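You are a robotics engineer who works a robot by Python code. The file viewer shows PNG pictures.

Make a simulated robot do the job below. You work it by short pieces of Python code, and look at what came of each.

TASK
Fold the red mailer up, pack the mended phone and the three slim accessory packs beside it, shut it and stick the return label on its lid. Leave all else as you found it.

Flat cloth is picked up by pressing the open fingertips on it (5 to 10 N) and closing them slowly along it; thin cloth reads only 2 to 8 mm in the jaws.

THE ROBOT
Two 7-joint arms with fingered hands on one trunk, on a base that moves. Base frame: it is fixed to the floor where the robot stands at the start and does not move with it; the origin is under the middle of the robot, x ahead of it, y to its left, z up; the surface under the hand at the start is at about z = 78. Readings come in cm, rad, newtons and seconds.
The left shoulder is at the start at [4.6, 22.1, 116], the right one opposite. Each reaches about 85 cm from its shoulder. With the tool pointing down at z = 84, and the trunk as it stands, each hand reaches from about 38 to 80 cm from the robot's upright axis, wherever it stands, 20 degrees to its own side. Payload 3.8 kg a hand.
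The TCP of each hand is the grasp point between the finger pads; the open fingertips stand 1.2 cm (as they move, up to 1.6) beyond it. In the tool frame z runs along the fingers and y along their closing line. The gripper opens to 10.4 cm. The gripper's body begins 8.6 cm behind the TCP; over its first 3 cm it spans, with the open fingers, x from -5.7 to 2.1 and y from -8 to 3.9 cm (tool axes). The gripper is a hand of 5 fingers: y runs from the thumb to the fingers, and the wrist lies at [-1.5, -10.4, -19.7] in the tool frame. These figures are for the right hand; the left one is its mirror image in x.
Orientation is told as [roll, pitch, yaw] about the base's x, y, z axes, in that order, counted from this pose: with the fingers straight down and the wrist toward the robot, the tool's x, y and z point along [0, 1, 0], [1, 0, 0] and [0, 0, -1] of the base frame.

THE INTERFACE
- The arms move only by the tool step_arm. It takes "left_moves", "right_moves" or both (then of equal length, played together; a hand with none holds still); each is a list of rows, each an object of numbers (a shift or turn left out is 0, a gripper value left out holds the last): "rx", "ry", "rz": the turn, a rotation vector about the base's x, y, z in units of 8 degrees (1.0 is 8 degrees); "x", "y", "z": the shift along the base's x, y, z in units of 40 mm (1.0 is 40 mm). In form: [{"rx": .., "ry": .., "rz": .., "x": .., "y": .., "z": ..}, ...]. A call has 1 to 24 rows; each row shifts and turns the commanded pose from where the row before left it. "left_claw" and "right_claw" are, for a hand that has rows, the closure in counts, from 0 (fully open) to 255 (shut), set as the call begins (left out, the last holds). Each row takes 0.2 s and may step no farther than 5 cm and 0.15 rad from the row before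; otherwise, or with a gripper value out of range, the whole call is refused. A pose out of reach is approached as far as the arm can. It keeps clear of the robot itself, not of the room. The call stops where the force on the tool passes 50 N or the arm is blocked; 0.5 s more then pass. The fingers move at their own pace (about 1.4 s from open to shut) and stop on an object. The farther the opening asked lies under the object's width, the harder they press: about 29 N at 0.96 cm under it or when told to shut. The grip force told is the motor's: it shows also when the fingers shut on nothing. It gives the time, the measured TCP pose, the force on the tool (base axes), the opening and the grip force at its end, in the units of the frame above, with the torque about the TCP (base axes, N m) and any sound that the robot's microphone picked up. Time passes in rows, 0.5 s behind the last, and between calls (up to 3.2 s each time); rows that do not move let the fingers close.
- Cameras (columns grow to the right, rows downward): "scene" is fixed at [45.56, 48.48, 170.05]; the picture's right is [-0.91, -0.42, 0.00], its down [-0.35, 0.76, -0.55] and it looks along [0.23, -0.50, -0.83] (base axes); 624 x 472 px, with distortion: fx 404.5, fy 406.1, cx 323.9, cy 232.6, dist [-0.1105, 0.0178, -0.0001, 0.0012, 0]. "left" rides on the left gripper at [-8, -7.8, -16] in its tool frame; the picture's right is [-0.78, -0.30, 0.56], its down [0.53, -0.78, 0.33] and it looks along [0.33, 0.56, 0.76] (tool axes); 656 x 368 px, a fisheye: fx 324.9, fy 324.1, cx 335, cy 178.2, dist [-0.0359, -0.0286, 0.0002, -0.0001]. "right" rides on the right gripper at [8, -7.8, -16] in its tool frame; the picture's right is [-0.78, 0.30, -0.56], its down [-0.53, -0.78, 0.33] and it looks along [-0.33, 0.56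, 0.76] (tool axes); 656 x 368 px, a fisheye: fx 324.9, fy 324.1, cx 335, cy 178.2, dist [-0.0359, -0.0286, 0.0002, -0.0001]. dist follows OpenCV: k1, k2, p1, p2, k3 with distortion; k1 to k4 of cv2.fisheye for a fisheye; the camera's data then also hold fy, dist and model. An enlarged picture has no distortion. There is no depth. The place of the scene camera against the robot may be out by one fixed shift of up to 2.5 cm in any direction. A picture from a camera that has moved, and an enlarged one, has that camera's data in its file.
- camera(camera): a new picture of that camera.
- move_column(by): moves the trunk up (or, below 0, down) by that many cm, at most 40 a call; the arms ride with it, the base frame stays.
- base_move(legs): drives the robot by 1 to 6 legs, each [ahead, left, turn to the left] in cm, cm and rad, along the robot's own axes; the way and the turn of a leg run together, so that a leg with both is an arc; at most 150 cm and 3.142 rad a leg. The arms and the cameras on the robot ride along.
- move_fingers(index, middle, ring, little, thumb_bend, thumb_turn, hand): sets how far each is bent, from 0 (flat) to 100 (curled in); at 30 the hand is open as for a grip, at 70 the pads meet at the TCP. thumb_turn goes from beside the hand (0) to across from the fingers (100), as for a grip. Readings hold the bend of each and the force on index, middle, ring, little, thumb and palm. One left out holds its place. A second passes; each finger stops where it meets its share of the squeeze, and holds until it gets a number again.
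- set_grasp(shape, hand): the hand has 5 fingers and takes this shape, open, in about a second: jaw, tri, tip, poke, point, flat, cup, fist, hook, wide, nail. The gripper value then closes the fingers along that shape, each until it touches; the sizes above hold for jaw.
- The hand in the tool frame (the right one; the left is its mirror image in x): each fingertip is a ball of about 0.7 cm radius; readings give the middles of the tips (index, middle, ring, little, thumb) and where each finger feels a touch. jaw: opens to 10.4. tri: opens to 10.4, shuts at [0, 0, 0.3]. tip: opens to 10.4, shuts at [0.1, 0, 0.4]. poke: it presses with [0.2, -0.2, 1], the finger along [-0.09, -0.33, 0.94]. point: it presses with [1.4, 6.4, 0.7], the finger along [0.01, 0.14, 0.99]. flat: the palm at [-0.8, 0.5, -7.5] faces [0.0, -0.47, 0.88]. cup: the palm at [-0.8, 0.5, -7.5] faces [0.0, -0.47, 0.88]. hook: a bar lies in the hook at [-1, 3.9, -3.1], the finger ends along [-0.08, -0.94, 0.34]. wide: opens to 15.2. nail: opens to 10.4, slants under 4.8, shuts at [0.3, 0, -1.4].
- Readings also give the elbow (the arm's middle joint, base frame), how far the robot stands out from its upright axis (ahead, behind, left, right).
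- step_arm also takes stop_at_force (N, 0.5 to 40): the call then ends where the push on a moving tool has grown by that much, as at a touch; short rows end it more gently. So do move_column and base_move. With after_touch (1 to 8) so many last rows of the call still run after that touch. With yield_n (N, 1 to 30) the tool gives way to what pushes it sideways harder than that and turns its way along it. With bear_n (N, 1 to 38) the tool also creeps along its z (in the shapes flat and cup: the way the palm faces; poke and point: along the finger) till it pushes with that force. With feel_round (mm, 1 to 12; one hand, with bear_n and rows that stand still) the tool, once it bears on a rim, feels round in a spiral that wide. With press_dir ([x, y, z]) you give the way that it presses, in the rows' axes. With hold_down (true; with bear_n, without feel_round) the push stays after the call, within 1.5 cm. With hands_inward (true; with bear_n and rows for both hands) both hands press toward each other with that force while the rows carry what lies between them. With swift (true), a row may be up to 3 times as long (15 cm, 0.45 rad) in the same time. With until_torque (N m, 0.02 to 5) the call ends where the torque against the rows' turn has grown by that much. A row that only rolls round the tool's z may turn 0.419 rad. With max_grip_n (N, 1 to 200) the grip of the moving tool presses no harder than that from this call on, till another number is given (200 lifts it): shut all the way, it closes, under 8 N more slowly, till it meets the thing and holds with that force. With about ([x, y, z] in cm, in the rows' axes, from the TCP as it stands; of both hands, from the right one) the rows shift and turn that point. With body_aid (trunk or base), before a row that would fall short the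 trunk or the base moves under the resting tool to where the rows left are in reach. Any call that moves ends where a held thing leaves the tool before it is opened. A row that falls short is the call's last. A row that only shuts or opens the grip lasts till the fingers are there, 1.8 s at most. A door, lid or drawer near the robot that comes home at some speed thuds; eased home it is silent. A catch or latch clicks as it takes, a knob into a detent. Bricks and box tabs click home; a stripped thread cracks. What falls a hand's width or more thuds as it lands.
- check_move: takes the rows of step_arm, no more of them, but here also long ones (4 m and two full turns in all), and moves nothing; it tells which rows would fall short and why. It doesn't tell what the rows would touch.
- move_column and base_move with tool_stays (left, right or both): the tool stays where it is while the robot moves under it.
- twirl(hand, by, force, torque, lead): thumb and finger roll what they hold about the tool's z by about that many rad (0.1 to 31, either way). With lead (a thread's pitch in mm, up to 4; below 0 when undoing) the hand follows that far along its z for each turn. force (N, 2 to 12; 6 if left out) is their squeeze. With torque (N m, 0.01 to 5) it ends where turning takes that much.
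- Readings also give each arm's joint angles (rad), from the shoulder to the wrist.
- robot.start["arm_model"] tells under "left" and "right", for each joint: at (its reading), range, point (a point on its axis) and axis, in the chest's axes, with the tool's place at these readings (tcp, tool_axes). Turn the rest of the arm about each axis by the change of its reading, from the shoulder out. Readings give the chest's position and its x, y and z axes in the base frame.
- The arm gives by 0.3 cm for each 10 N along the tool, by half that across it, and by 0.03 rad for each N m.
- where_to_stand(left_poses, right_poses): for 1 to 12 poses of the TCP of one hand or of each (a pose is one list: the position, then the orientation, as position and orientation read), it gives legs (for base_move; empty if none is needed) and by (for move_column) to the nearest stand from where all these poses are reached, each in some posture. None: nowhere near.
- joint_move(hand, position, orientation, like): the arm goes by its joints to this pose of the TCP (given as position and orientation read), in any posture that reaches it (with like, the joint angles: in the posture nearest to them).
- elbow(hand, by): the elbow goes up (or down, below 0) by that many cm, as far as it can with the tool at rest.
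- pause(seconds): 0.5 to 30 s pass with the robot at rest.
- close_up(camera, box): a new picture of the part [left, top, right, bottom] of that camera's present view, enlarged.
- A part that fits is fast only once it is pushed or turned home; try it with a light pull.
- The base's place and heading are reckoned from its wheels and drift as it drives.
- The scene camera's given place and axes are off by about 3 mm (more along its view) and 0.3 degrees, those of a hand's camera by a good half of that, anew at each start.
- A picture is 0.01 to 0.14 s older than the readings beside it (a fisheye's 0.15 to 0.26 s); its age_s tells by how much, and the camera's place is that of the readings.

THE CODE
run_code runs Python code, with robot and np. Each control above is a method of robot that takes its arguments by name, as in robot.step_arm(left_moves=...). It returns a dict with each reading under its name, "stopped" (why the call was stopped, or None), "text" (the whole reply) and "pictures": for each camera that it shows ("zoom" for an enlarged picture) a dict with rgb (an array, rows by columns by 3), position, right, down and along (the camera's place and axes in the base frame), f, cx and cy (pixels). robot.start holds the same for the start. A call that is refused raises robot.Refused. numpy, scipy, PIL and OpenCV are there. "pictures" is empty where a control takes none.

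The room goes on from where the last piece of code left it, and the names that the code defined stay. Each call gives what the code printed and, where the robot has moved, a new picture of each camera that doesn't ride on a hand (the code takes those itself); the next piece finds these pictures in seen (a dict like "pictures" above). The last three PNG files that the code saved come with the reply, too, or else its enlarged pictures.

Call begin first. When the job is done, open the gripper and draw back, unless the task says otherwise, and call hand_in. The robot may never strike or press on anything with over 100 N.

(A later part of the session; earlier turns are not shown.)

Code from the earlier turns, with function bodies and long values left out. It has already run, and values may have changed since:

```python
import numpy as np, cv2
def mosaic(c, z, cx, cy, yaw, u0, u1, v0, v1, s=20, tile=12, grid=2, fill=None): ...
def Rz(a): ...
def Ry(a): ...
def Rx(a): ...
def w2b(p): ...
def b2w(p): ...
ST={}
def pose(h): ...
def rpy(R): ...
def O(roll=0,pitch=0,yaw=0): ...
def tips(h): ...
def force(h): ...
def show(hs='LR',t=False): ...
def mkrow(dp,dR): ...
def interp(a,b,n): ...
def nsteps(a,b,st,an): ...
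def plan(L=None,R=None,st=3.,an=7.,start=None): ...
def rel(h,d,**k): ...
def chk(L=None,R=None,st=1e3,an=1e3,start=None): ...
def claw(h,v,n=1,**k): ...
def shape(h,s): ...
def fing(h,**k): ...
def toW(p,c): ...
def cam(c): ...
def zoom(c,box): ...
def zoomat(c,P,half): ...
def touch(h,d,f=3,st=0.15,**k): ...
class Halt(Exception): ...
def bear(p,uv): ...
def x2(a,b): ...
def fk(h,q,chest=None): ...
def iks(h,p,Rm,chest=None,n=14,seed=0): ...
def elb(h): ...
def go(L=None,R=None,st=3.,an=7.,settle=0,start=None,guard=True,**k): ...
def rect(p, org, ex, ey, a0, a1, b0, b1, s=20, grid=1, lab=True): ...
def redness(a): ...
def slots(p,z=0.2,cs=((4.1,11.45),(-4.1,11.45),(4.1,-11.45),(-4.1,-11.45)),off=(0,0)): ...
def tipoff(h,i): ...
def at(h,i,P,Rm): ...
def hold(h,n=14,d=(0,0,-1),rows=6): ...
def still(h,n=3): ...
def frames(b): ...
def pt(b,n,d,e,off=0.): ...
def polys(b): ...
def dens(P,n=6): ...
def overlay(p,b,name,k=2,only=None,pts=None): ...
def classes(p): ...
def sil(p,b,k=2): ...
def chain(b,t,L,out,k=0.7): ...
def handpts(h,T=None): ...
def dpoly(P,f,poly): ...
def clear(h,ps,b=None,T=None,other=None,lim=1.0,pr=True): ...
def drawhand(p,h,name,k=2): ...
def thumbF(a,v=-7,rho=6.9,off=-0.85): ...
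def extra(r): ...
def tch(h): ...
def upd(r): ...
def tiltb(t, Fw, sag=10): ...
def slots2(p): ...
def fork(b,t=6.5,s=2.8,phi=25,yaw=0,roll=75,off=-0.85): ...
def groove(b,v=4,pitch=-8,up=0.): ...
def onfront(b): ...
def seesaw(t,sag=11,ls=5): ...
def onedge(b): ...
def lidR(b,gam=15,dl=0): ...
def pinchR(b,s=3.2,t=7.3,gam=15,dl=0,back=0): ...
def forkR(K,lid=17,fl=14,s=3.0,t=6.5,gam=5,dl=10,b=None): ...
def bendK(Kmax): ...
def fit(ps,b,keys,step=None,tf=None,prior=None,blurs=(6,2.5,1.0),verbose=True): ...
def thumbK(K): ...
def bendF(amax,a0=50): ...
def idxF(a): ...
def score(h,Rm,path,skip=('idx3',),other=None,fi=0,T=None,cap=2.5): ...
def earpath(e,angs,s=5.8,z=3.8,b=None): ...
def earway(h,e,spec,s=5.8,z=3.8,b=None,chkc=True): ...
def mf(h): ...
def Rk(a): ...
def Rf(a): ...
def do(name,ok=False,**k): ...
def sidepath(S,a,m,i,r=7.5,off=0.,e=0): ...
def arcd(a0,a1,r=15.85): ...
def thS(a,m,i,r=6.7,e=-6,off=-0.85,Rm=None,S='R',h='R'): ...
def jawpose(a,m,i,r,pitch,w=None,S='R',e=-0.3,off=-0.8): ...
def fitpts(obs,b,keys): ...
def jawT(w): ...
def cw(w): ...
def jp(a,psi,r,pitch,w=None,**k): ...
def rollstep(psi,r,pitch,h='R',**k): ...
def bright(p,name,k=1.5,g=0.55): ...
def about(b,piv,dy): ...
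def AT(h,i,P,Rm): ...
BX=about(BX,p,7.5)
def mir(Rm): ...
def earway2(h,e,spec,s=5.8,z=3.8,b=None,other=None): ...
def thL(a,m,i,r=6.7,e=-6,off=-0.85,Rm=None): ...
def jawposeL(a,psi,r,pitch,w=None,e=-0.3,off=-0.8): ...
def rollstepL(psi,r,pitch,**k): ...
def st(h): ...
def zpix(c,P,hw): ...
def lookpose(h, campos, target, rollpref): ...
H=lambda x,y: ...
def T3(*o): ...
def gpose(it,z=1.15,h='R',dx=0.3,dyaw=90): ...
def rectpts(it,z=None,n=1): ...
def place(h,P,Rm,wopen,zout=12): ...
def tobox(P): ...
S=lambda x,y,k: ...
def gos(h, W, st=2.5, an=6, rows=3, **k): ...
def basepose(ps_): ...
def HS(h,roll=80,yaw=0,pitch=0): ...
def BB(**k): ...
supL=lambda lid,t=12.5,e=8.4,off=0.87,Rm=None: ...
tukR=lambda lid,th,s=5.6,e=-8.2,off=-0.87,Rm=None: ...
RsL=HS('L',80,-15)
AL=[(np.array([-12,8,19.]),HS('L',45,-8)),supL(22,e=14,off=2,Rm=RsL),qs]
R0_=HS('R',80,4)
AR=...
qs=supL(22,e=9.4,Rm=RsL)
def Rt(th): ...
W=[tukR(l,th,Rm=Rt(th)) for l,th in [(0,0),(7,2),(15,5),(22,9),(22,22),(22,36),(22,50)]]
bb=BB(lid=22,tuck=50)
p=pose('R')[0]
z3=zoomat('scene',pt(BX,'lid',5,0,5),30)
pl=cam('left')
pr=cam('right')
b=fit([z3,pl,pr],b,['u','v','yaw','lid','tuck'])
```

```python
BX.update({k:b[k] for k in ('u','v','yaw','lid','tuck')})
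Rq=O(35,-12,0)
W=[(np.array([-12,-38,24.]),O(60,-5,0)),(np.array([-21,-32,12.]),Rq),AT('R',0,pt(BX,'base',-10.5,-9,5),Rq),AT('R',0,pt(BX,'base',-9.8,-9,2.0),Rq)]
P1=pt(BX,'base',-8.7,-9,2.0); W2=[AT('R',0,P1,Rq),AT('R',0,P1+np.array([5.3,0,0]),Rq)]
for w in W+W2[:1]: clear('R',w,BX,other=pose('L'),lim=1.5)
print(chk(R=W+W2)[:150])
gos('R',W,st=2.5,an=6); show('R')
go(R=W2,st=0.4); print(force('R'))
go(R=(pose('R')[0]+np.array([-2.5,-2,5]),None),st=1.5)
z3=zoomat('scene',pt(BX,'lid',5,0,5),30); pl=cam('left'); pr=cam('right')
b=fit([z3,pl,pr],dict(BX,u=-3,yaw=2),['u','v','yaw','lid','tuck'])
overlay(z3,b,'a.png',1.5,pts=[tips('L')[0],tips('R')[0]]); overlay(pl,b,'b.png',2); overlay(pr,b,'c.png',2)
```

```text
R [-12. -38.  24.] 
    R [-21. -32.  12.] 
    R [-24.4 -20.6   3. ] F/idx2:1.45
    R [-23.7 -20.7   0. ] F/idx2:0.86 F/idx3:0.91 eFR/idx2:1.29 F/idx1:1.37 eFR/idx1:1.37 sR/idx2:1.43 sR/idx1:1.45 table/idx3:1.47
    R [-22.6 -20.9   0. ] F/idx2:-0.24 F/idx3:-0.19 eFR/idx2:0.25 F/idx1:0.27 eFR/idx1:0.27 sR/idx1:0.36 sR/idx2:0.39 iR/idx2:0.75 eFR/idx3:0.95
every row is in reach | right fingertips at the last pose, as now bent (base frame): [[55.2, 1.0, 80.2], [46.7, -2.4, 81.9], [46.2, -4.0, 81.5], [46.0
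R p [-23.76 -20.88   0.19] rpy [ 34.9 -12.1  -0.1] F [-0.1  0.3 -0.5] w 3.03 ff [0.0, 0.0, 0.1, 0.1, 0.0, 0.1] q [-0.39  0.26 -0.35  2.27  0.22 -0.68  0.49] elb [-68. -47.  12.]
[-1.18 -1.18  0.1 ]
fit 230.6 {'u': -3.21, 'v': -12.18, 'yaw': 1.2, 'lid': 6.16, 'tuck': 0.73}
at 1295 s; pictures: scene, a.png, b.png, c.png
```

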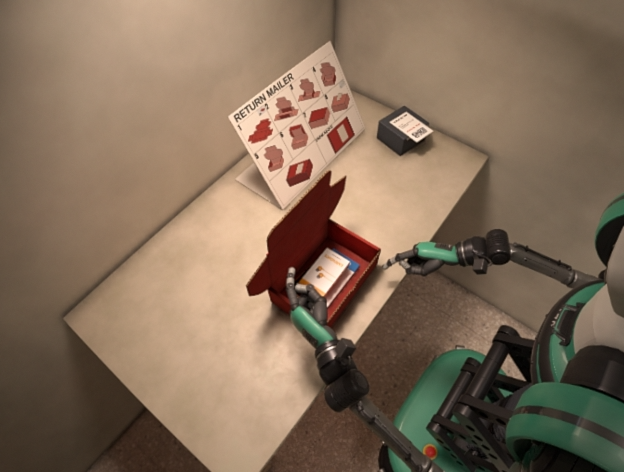

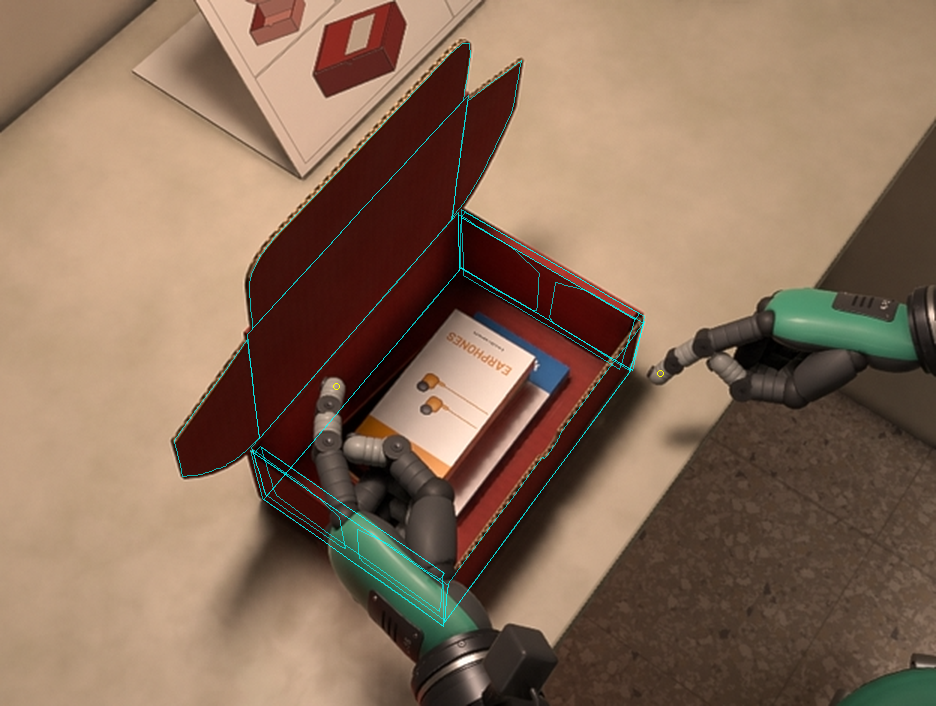

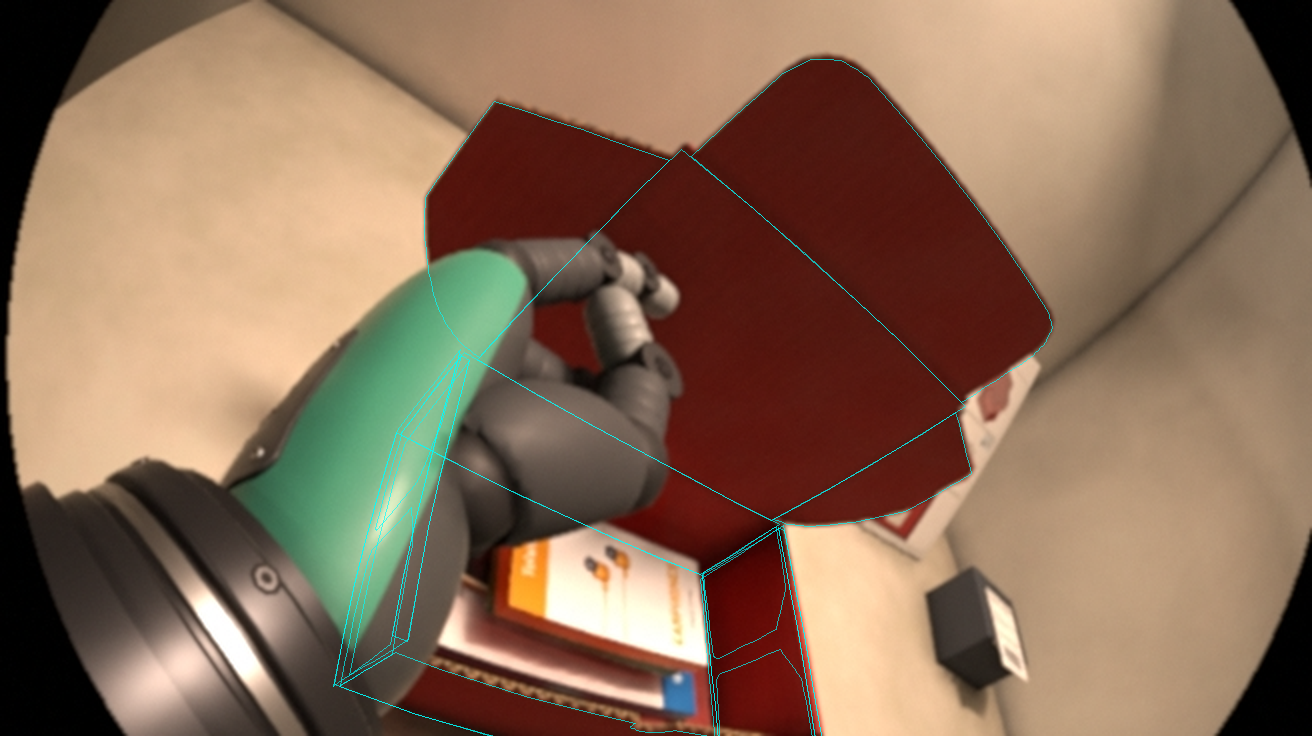

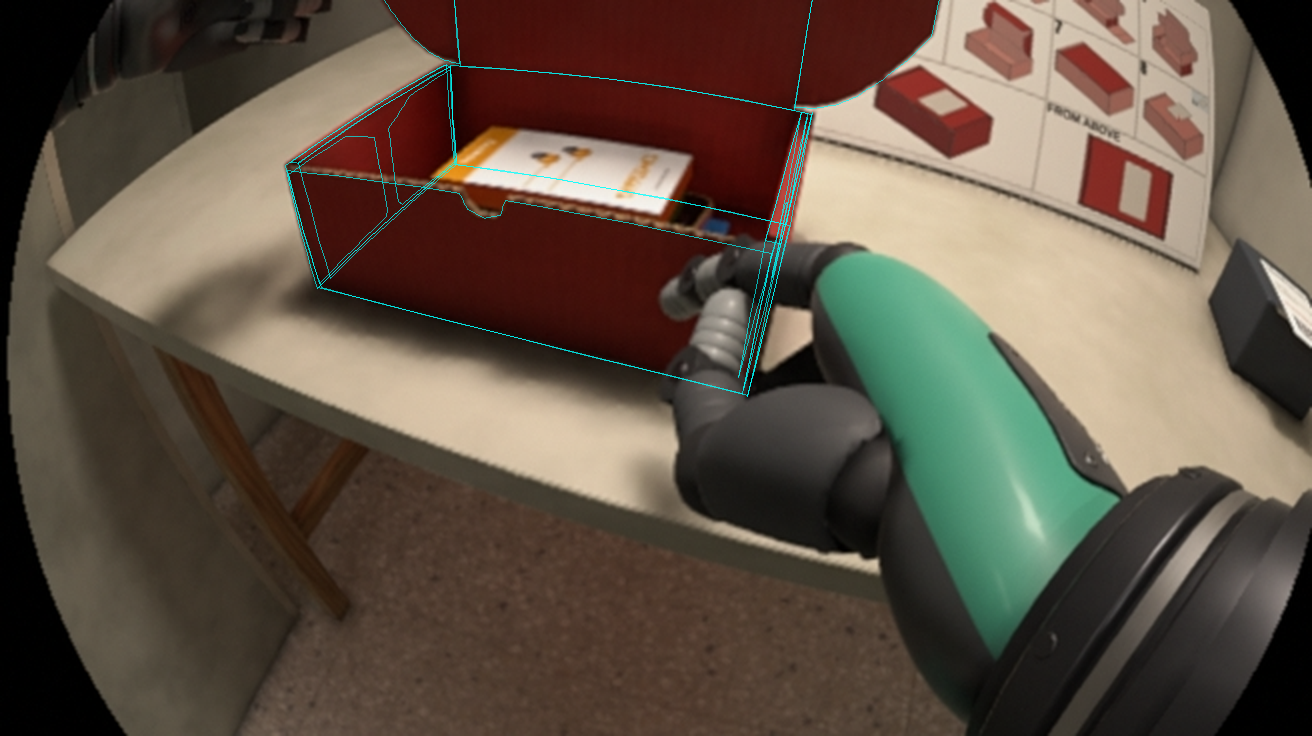

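```python
BX.update({k:b[k] for k in ('u','v','yaw','lid','tuck')})
RsL=HS('L',88,-18)
qs=supL(22,t=12.1,e=-2.5,Rm=RsL); print(chk(L=qs)[:100])
for th in (20,60,76,84): clear('L',qs,BB(lid=22,tuck=th),other=tukR(22,th,Rm=Rt(th)),lim=1.5)
R0_=HS('R',80,4)
AR=[(np.array([-17,-33,14.]),O(50,-6,0)),(np.array([-8,-38,25.]),R0_),tukR(6,0,e=-21,off=-1.6,Rm=R0_),tukR(6,0,e=-14,off=-1.6,Rm=R0_),tukR(6,0,off=-1.6,Rm=R0_)]
for w in AR: clear('R',w,BX,lim=2)
gos('R',AR,st=2,an=6); gos('L',[supL(22,t=12.1,e=8,off=1.5,Rm=RsL),qs],st=1.5,an=5); show('LR')
W=[tukR(l,th,Rm=Rt(th)) for l,th in [(6,0),(14,4),(22,9),(22,22),(22,36)]]
go(R=W,st=0.7,an=3); print(force('L'),force('R'),ST['left_finger forces'],ST['right_finger forces'],ST['left_fingertips'][0],ST['right_fingertips'][0])
bb=BB(lid=22,tuck=36)
z3=zoomat('scene',pt(BX,'lid',8,0,3),26); overlay(z3,bb,'a.png',1.5,pts=[tips('L')[0],tips('R')[0]])
pl=cam('left'); overlay(pl,bb,'b.png',2)
```

```text
every row is in reach | left fingertips at the last pose, as now bent (base frame): [[67.2, 3.6, 96.
    L [ -6.2 -16.6  17.4] lid/idx3:0.04 lid/idx2:0.33 lid/idx1:1.49
    L [ -6.2 -16.6  17.4] lid/idx3:0.04 lid/idx2:0.33 lid/idx1:1.49
    L [ -6.2 -16.6  17.4] lid/idx3:0.04 lid/idx2:0.33 tuck/th1:0.64 tuck/th2:0.64 tuck/th3:0.95 tuck/palm:1.33 lid/idx1:1.49
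    L [ -6.2 -16.6  17.4] tuck/th2:-0.35 lid/idx3:0.04 tuck/th1:0.11 tuck/th3:0.16 lid/idx2:0.33 tuck/palm:0.35 tuck/idx1:1.14 lid/idx1:1.49
    R [-17. -33.  14.] 
    R [ -8. -38.  25.] 
    R [ -1.  -33.8  27. ] 
    R [ -1.2 -26.8  27. ] 
    R [ -1.3 -21.   27. ] tuck/idx3:0.9 tuck/th3:0.97 tuck/idx2:1.26 tuck/mid1:1.61 tuck/mid2:1.68
L p [ -5.98 -16.74  17.29] rpy [-88.1   0.3  19.3] F [-0.4  0.3 -0.1] w 3.01 ff [0.0, 0.0, 0.0, 0.0, 0.0, 0.0] q [ 0.1   0.16 -0.25  1.97  0.84 -0.45  0.92] elb [-53.   8.   9.]
R p [ -1.36 -20.93  27.17] rpy [79.7  0.1  5.2] F [-0.6  0.7  0.2] w 3.0 ff [0.1, 0.1, 0.0, 0.0, 0.0, 0.0] q [ 0.65  0.29 -0.22  1.66  1.35 -0.99  0.69] elb [-39. -48.  15.]
[-3.21 -0.29 -2.2 ] [ 2.  -1.2  2.9] [3.8, 0.0, 0.0, 0.0, 0.1, 0.0] [3.7, 0.0, 0.0, 0.0, 0.1, 0.1] [-1.21, 5.79, 0.08] [1.58, 6.46, -0.06]
at 1315 s; pictures: scene, a.png, b.png
```

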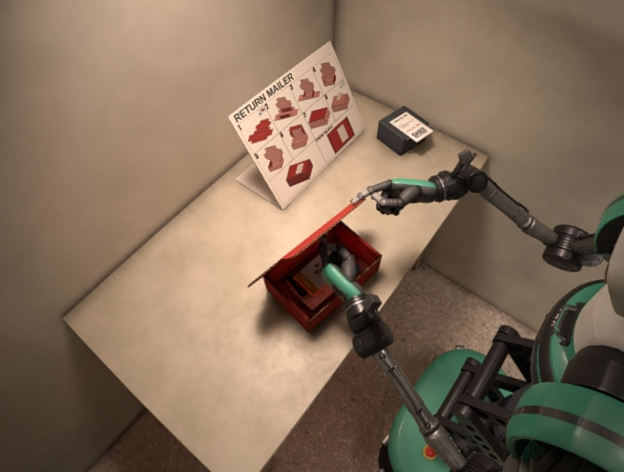

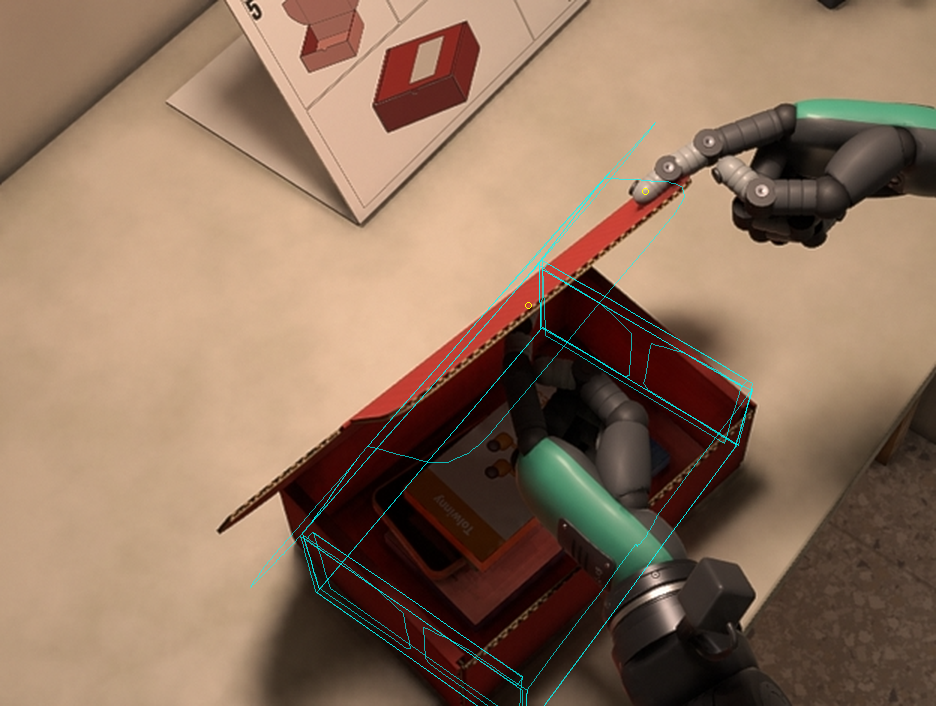

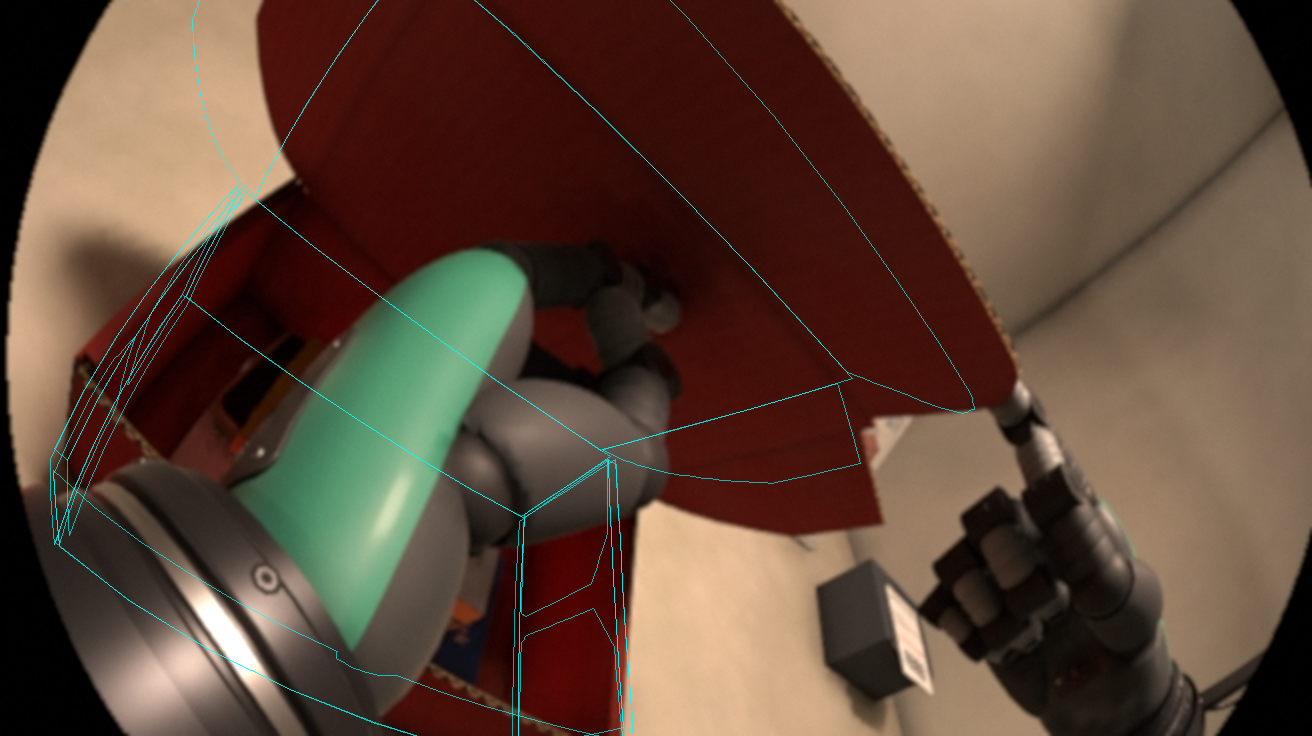

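```python
p=pose('R')[0]
go(R=[(p+np.array([2.5,0,1.8]),None),(p+np.array([6,-0.5,2.8]),None),(p+np.array([9.5,-1.5,3.0]),None)],st=1.0)
show('LR')
z3=zoomat('scene',pt(BX,'lid',5,0,5),30); pl=cam('left'); pr=cam('right')
b=dict(BX,u=-2.5,v=-11,yaw=-10,lid=8,tuck=5)
b=fit([z3,pl,pr],b,['u','v','yaw','lid','tuck'])
overlay(z3,b,'a.png',1.5,pts=[tips('L')[0],tips('R')[0]]); overlay(pl,b,'b.png',2); overlay(pr,b,'c.png',2)
```

```text
L p [ -6.06 -16.85  17.4 ] rpy [-88.2   0.4  19.2] F [-0.7 -0.5 -0.5] w 2.99 ff [0.1, 0.0, 0.1, 0.1, 0.0, 0.1] q [ 0.09  0.16 -0.25  1.97  0.84 -0.45  0.92] elb [-53.   8.   9.]
R p [ -1.31 -22.31  27.27] rpy [77.3  0.2  0.6] F [ 0.4 -0.7  1.3] w 3.04 ff [0.0, 0.1, 0.1, 0.0, 0.0, 0.0] q [ 0.62  0.32 -0.21  1.74  1.25 -0.96  0.78] elb [-40. -49.  15.]
fit 192.2 {'u': -2.24, 'v': -12.41, 'yaw': -9.55, 'lid': 11.31, 'tuck': 0.7}
at 1318 s; pictures: scene, a.png, b.png, c.png
```

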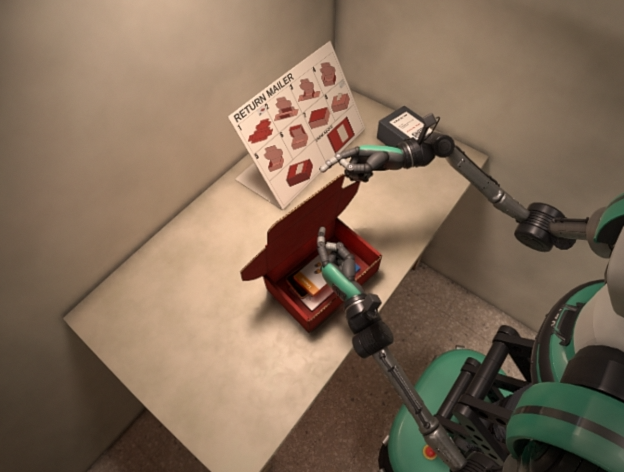

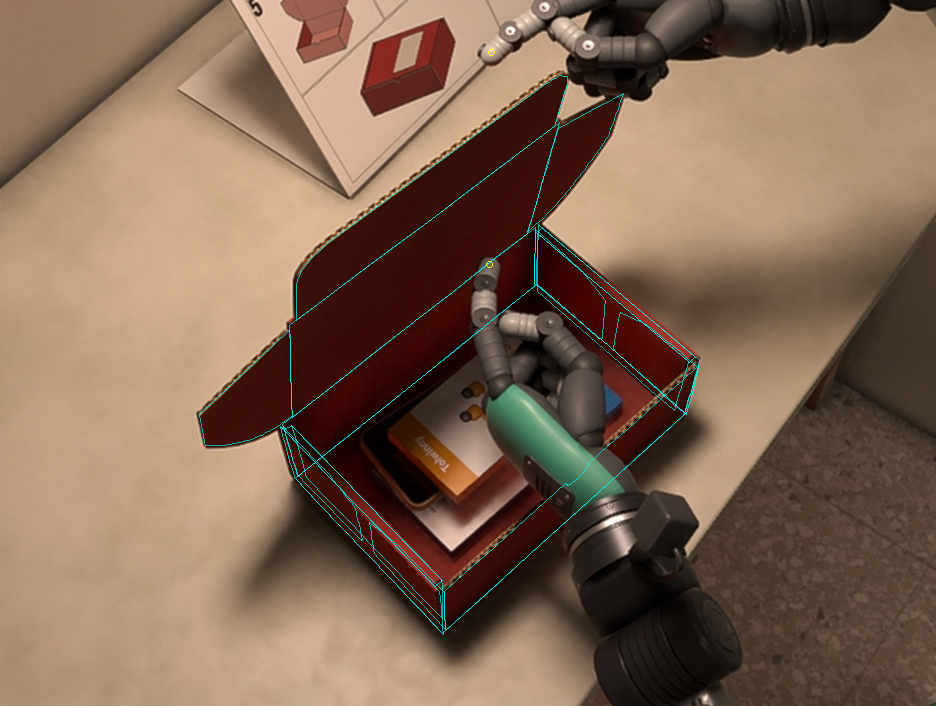

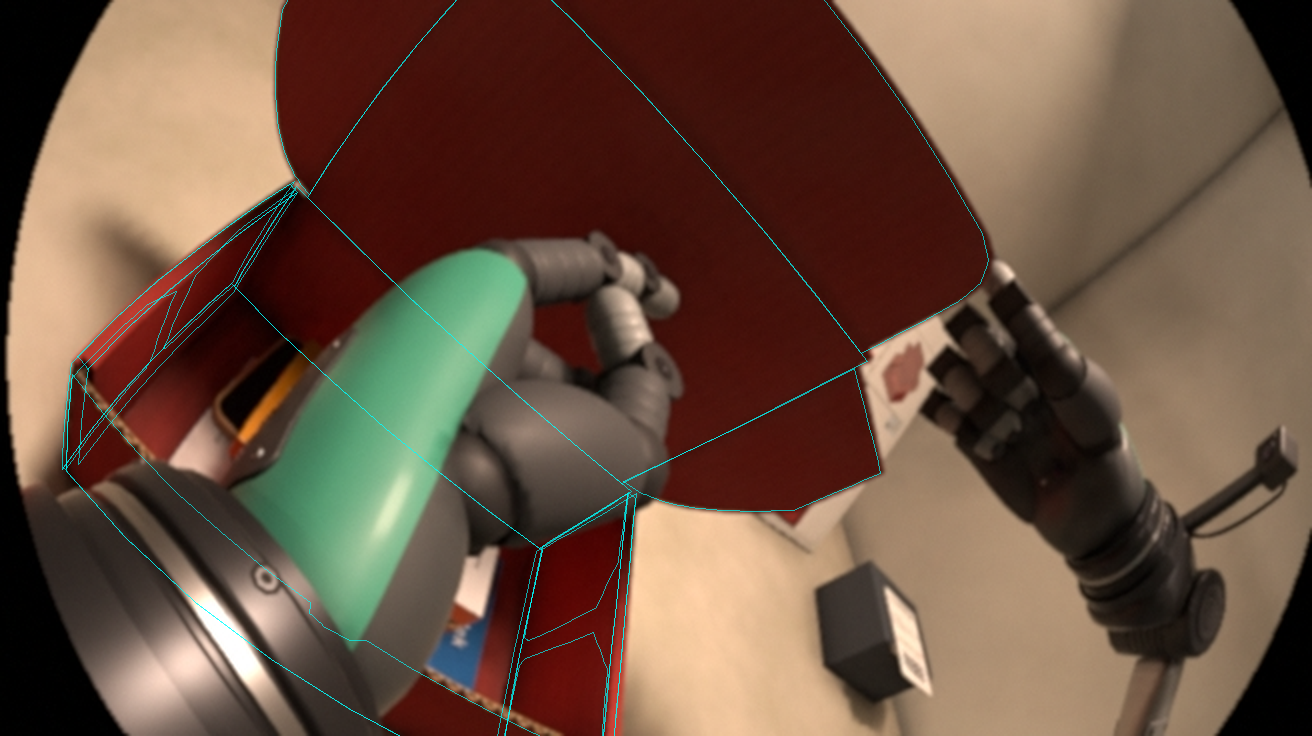

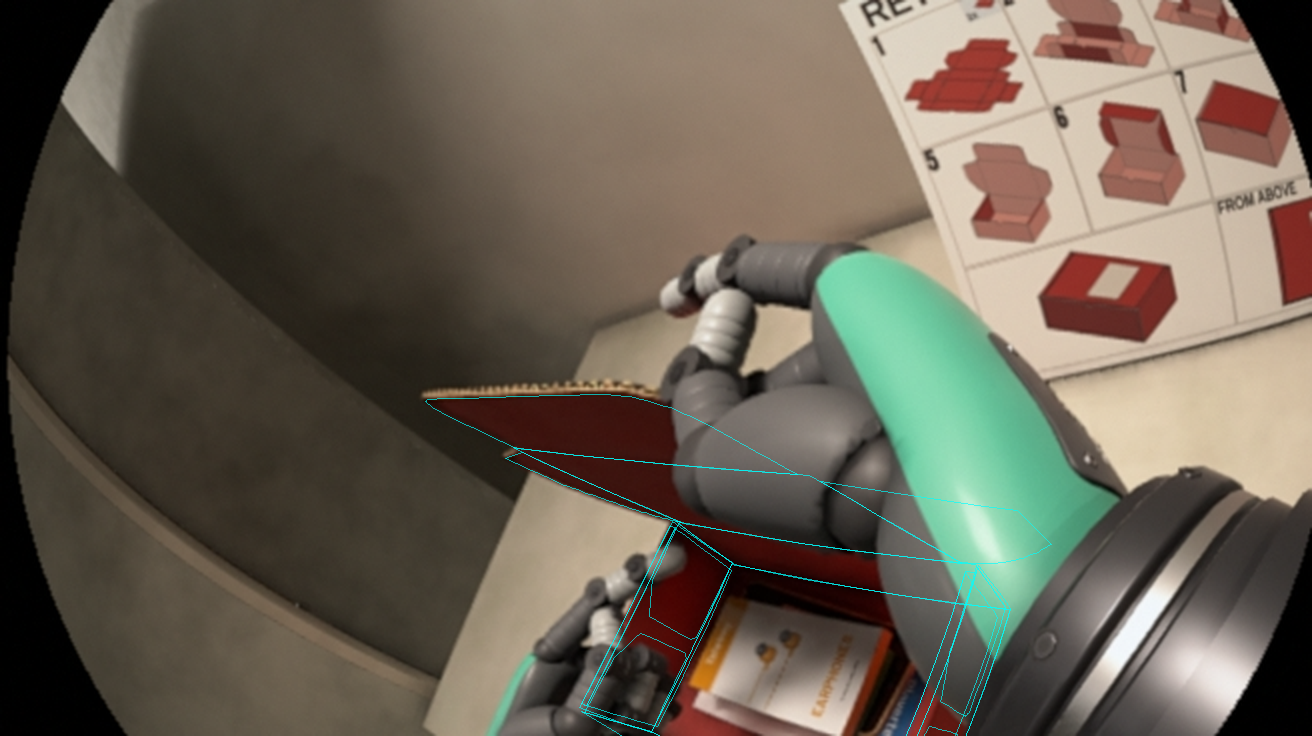

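```python
BX.update({k:b[k] for k in ('u','v','yaw','lid','tuck')})
RsL=HS('L',88,-20); LID=8
qs=supL(LID-2,t=13.2,e=-6.8,Rm=RsL); print(chk(L=qs)[:100])
for th in (20,60,76,84): clear('L',qs,BB(lid=LID,tuck=th),other=tukR(LID,th,Rm=Rt(th)),lim=1.5)
w0=tukR(5,0,off=-1.3,Rm=Rt(0)); clear('R',w0,BX,lim=1.5)
go(R=w0,st=1,an=3)
go(L=[supL(LID+4,t=13.2,e=-6.8,off=1.5,Rm=RsL),qs],st=1.0,an=4); print(force('L'))
def rep(): print('L',force('L').round(1),ST['left_finger forces'][0],ST['left_fingertips'][0],'R',force('R').round(1),ST['right_finger forces'][0],ST['right_fingertips'][0])
for th in (5,15,25,35,45):
    go(R=tukR(LID,th,s=5.7,Rm=Rt(th)),st=0.5,an=3); print(th,end=' '); rep()
bb=BB(lid=LID,tuck=45)
z3=zoomat('scene',pt(BX,'lid',8,0,3),26); overlay(z3,bb,'a.png',1.5,pts=[tips('L')[0],tips('R')[0]])
pl=cam('left'); overlay(pl,bb,'b.png',2)
```

```text
every row is in reach | left fingertips at the last pose, as now bent (base frame): [[68.7, -2.3, 98
    L [ -3.5 -21.2  19.4] lid/idx3:-0.42 lid/idx2:-0.1 tuck/idx3:0.99 tuck/idx2:1.1 lid/idx1:1.17
    L [ -3.5 -21.2  19.4] lid/idx3:-0.42 lid/idx2:-0.1 tuck/idx3:0.99 tuck/idx2:1.1 lid/idx1:1.17
    L [ -3.5 -21.2  19.4] lid/idx3:-0.42 lid/idx2:-0.1 tuck/th2:0.95 tuck/idx3:0.99 tuck/idx2:1.08 tuck/th3:1.15 lid/idx1:1.17 tuck/idx1:1.34 tuck/th1:1.38
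    L [ -3.5 -21.2  19.4] lid/idx3:-0.42 lid/idx2:-0.1 tuck/th2:0.16 tuck/th3:0.36 tuck/th1:0.62 tuck/palm:0.85 tuck/idx3:0.98 tuck/idx2:1.02 tuck/idx1:1.09
    R [ -2.  -21.5  27. ] tuck/mid1:0.67 tuck/mid2:0.74 tuck/th3:1.1 tuck/th2:1.12
[-0.12  0.08 -0.1 ]
5 L [-3.3  0.7 -0.2] 3.1 [-1.27, 5.91, 0.13] R [ 2.8 -0.4  0.4] 1.8 [1.41, 6.41, -0.11]
15 L [-3.8  2.1 -1.7] 3.9 [-1.27, 5.91, 0.13] R [ 2.9 -1.2  0.2] 2.7 [1.41, 6.48, -0.15]
25 L [-3.1  1.4 -1. ] 4.2 [-1.24, 5.75, 0.09] R [ 2.  -1.9 -0.2] 2.9 [1.38, 6.65, -0.09]
35 L [-4.2  1.1 -1.9] 5.3 [-1.26, 5.69, 0.26] R [ 3.9 -1.1  0.6] 3.9 [1.53, 6.76, -0.22]
45 L [-5.6  1.4 -2.9] 5.8 [-1.13, 5.43, 0.17] R [ 3.6 -1.4  2.8] 4.6 [1.59, 6.75, -0.21]
at 1327 s; pictures: scene, a.png, b.png
```

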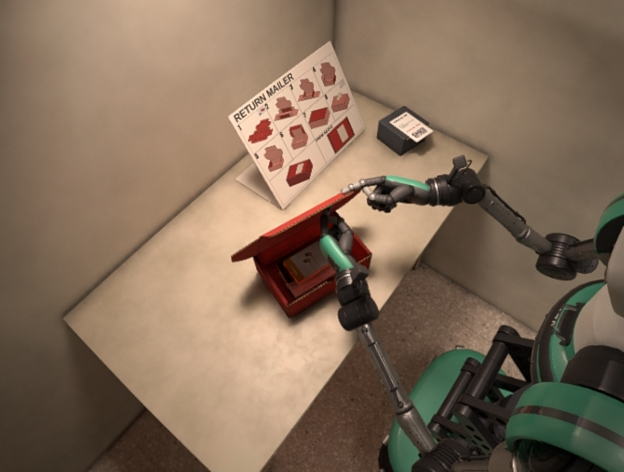

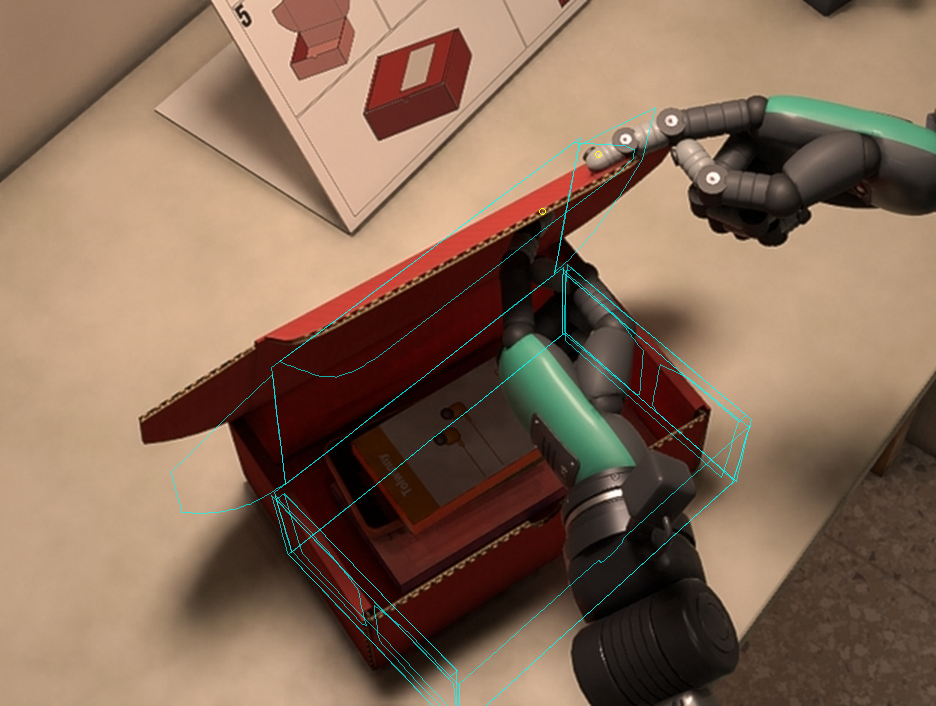

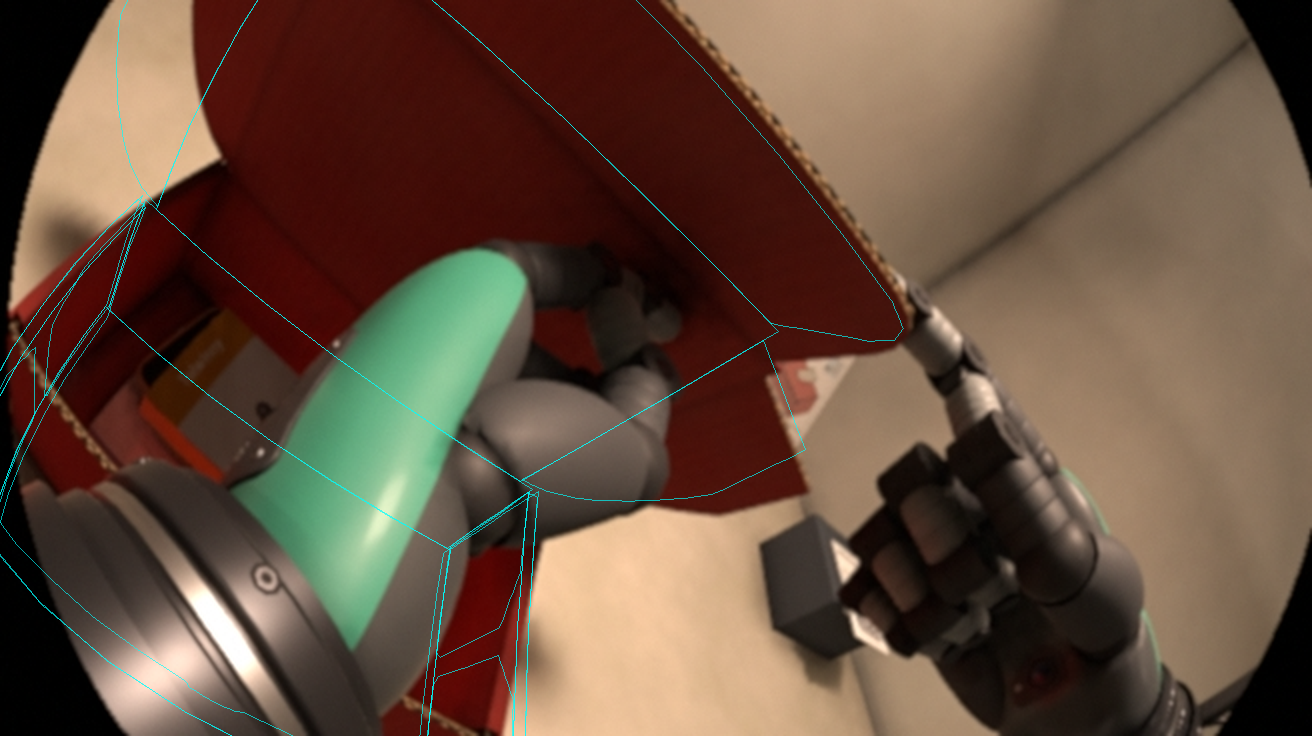

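```python
p=pose('R')[0]
go(R=[(p+np.array([2.5,0,1.6]),None),(p+np.array([6,-1.0,2.4]),None),(p+np.array([8.5,-4,2.6]),None),(p+np.array([7,-14,2.6]),None)],st=1.0)
p=pose('L')[0]
go(L=[(p+np.array([-3,1,0]),None),(p+np.array([-6,16,0]),None)],st=2)
show('LR')
z3=zoomat('scene',pt(BX,'lid',5,0,5),30); pl=cam('left'); pr=cam('right')
b=dict(BX,u=1,v=-12,yaw=-21,lid=10,tuck=5)
b=fit([z3,pl,pr],b,['u','v','yaw','lid','tuck'])
overlay(z3,b,'a.png',1.5,pts=[tips('L')[0],tips('R')[0]]); overlay(pl,b,'b.png',2); overlay(pr,b,'c.png',2)
```

```text
L p [-9.62 -5.   19.39] rpy [-87.9  -0.1  10.5] F [-0.3 -0.3 -0.2] w 2.98 ff [0.0, 0.0, 0.1, 0.1, 0.0, 0.0] q [-0.    0.6  -0.04  2.03  1.69 -0.52  0.51] elb [-55.  20.  13.]
R p [ -1.15 -33.77  27.9 ] rpy [ 76.4   0.2 -10.8] F [ 0.6 -0.4 -0.1] w 3.07 ff [0.0, 0.1, 0.0, 0.1, 0.0, 0.0] q [ 0.49  0.45  0.01  1.85  1.24 -0.98  0.85] elb [-43. -53.  14.]
fit 215.8 {'u': 1.98, 'v': -12.93, 'yaw': -18.33, 'lid': 11.36, 'tuck': 4.28}
at 1334 s; pictures: scene, a.png, b.png, c.png
```

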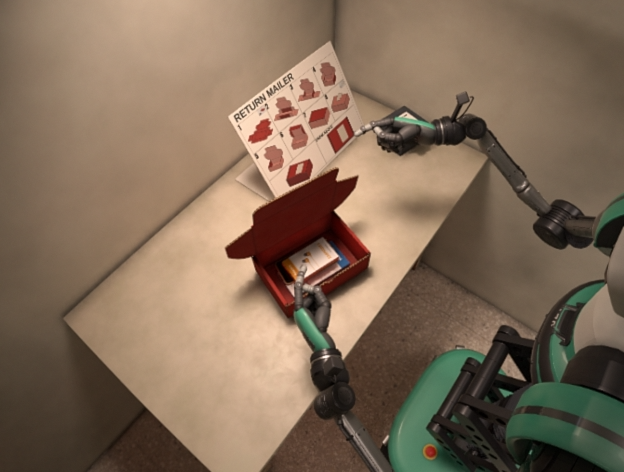

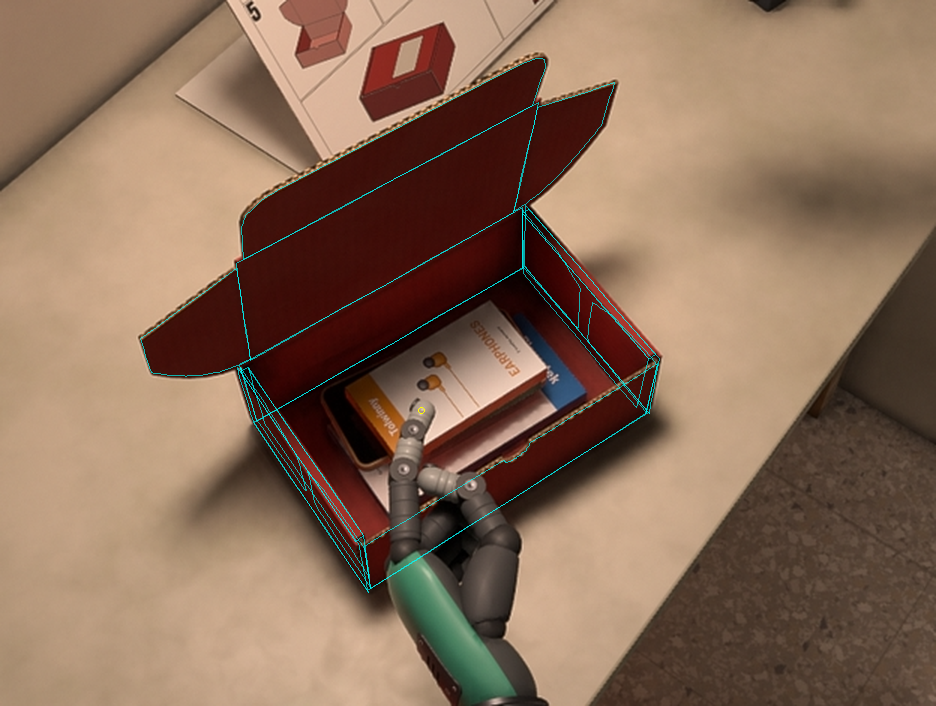

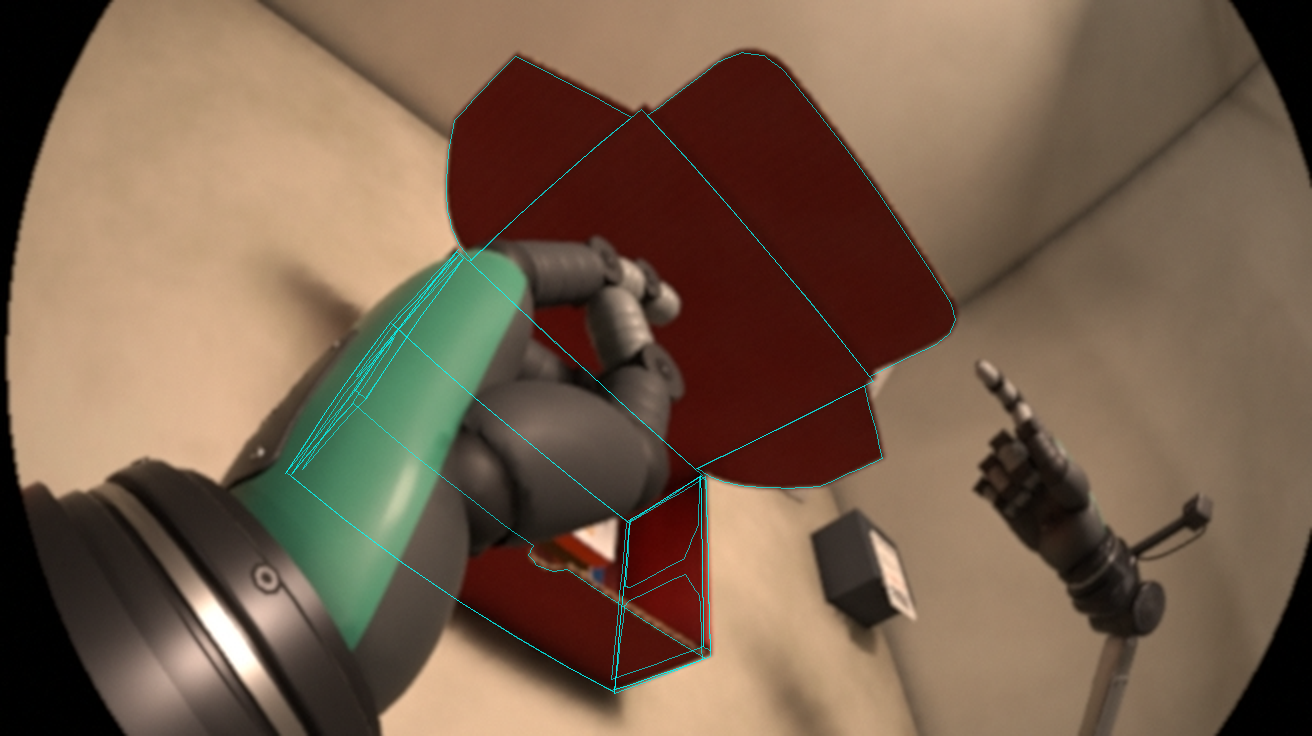

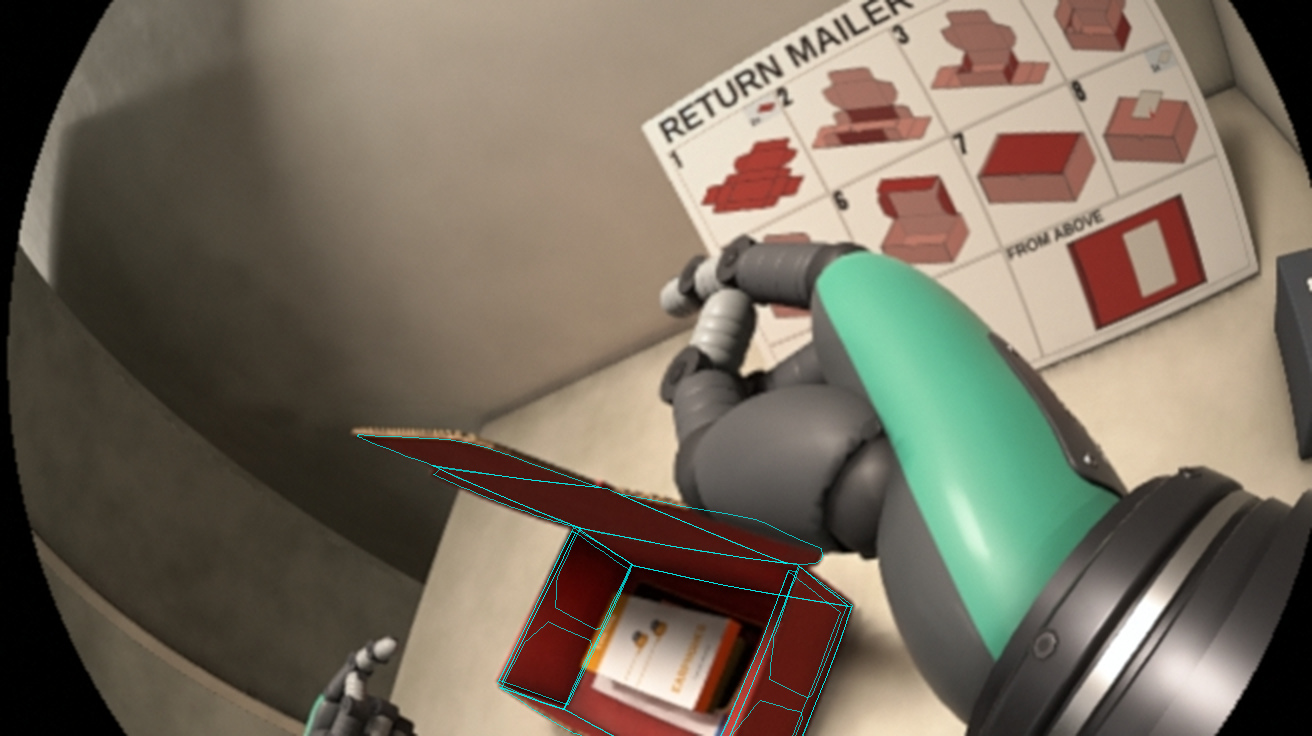

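```python
BX.update({k:b[k] for k in ('u','v','yaw','lid','tuck')})
gos('L',[(np.array([-10,2,19.]),O(-40,0,-20)),(np.array([-8,3,16.]),O(0,0,-65))],st=2,an=6)
shape('L','jaw'); claw('L',cw(4),4)
YL=BX['yaw']-90+4
q=(pt(BX,'base',-3.6,11.8,5.0),O(0,0,YL)); print(chk(L=q)[:160]); clear('L',q,BX,lim=1.5); show('L')
```

```text
elbow lowered [-47.  27.  21.] [-46.  20.  15.]
left hand would fall short: row 1 (row 1: the arm is stretched; short by 0.6 cm and 0.017 rad; the last pose is in reach with the trunk moved by -10.0 cm; with 
    L [ 2.3 -0.6  5.1] mL/lit2:1.27 iL/lit2:1.27 mL/lit3:1.32 iL/lit3:1.32 sL/th2:1.41 mL/th2:1.41 iL/ring3:1.44
L p [-8.02  2.99 15.92] rpy [  0.1  -0.5 -65. ] F [ 0.8 -0.3  0. ] w 4.17 ff [0.1, 0.0, 0.0, 0.1, 0.0, 0.0] q [ 0.74  0.7  -0.29  1.73  1.3  -1.58 -0.64] elb [-40.  22.  21.]
at 1347 s; pictures: scene
```

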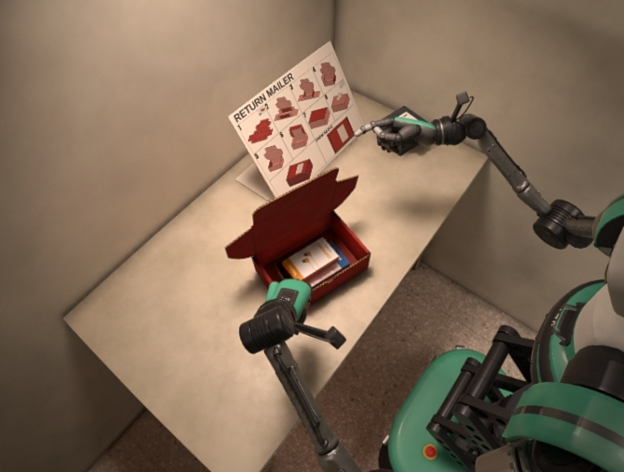

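```python
Rm=Rz(BX['yaw'])@Ry(-13)@O(0,0,-88)
q=(pt(BX,'base',-3.0,11.8,5.0),Rm); print(chk(L=q)[:100]); clear('L',q,BX,lim=1.5)
gos('L',[(q[0]+np.array([-1.5,0.5,7]),Rm),q],st=1.5,an=5)
claw('L',255,8,max_grip_n=16); st('L')
p0,R0=pose('L'); tgt=dict(BX,u=-4.0,v=-14.0,yaw=0.)
W=[(p0+s*(pt(tgt,'base',-3,11.8,5)-pt(BX,'base',-3,11.8,5)),Rz(s*(18.3-2))@R0) for s in (0.33,0.66,1)]
go(L=W,st=0.4,an=1.0); st('L')
claw('L',cw(4),5)
gos('L',[(pose('L')[0]+np.array([-1.5,0,9]),None),(np.array([-12,5,17.]),O(0,0,-40))],st=2,an=5); show('L')
z3=zoomat('scene',pt(tgt,'base',0,0,8),28); pl=cam('left'); pr=cam('right')
b=fit([z3,pl,pr],tgt,['u','v','yaw','lid','tuck']); BX.update({k:b[k] for k in ('u','v','yaw','lid','tuck')})
overlay(z3,BX,'a.png',1.5); overlay(pl,BX,'b.png',2)
```

```text
every row is in reach | left fingertips at the last pose, as now bent (base frame): [[71.3, 14.2, 82
    L [ 2.8 -0.8  5.1] sL/th2:1.42 mL/th2:1.42
[ 2.93 -0.72  5.01] w 0.71 [-0.6 -0.1 -0.5] [7.6, 2.1, 0.7, 2.1, 13.2, 0.0]
[-6.83 -2.13  5.13] w 0.65 [ 0.7 -0.1 -0.1] [8.6, 2.3, 0.1, 1.1, 11.5, 0.0]
L p [-12.07   4.94  17.08] rpy [ -0.2   0.5 -39.8] F [ 0.9 -0.5  0.1] w 3.97 ff [0.0, 0.0, 0.1, 0.0, 0.0, 0.0] q [ 0.5   0.8  -0.11  2.06  1.12 -1.53 -0.14] elb [-45.  25.  20.]
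fit 214.0 {'u': -2.98, 'v': -13.56, 'yaw': 4.4, 'lid': 9.76, 'tuck': 4.1}
at 1372 s; pictures: scene, a.png, b.png
```

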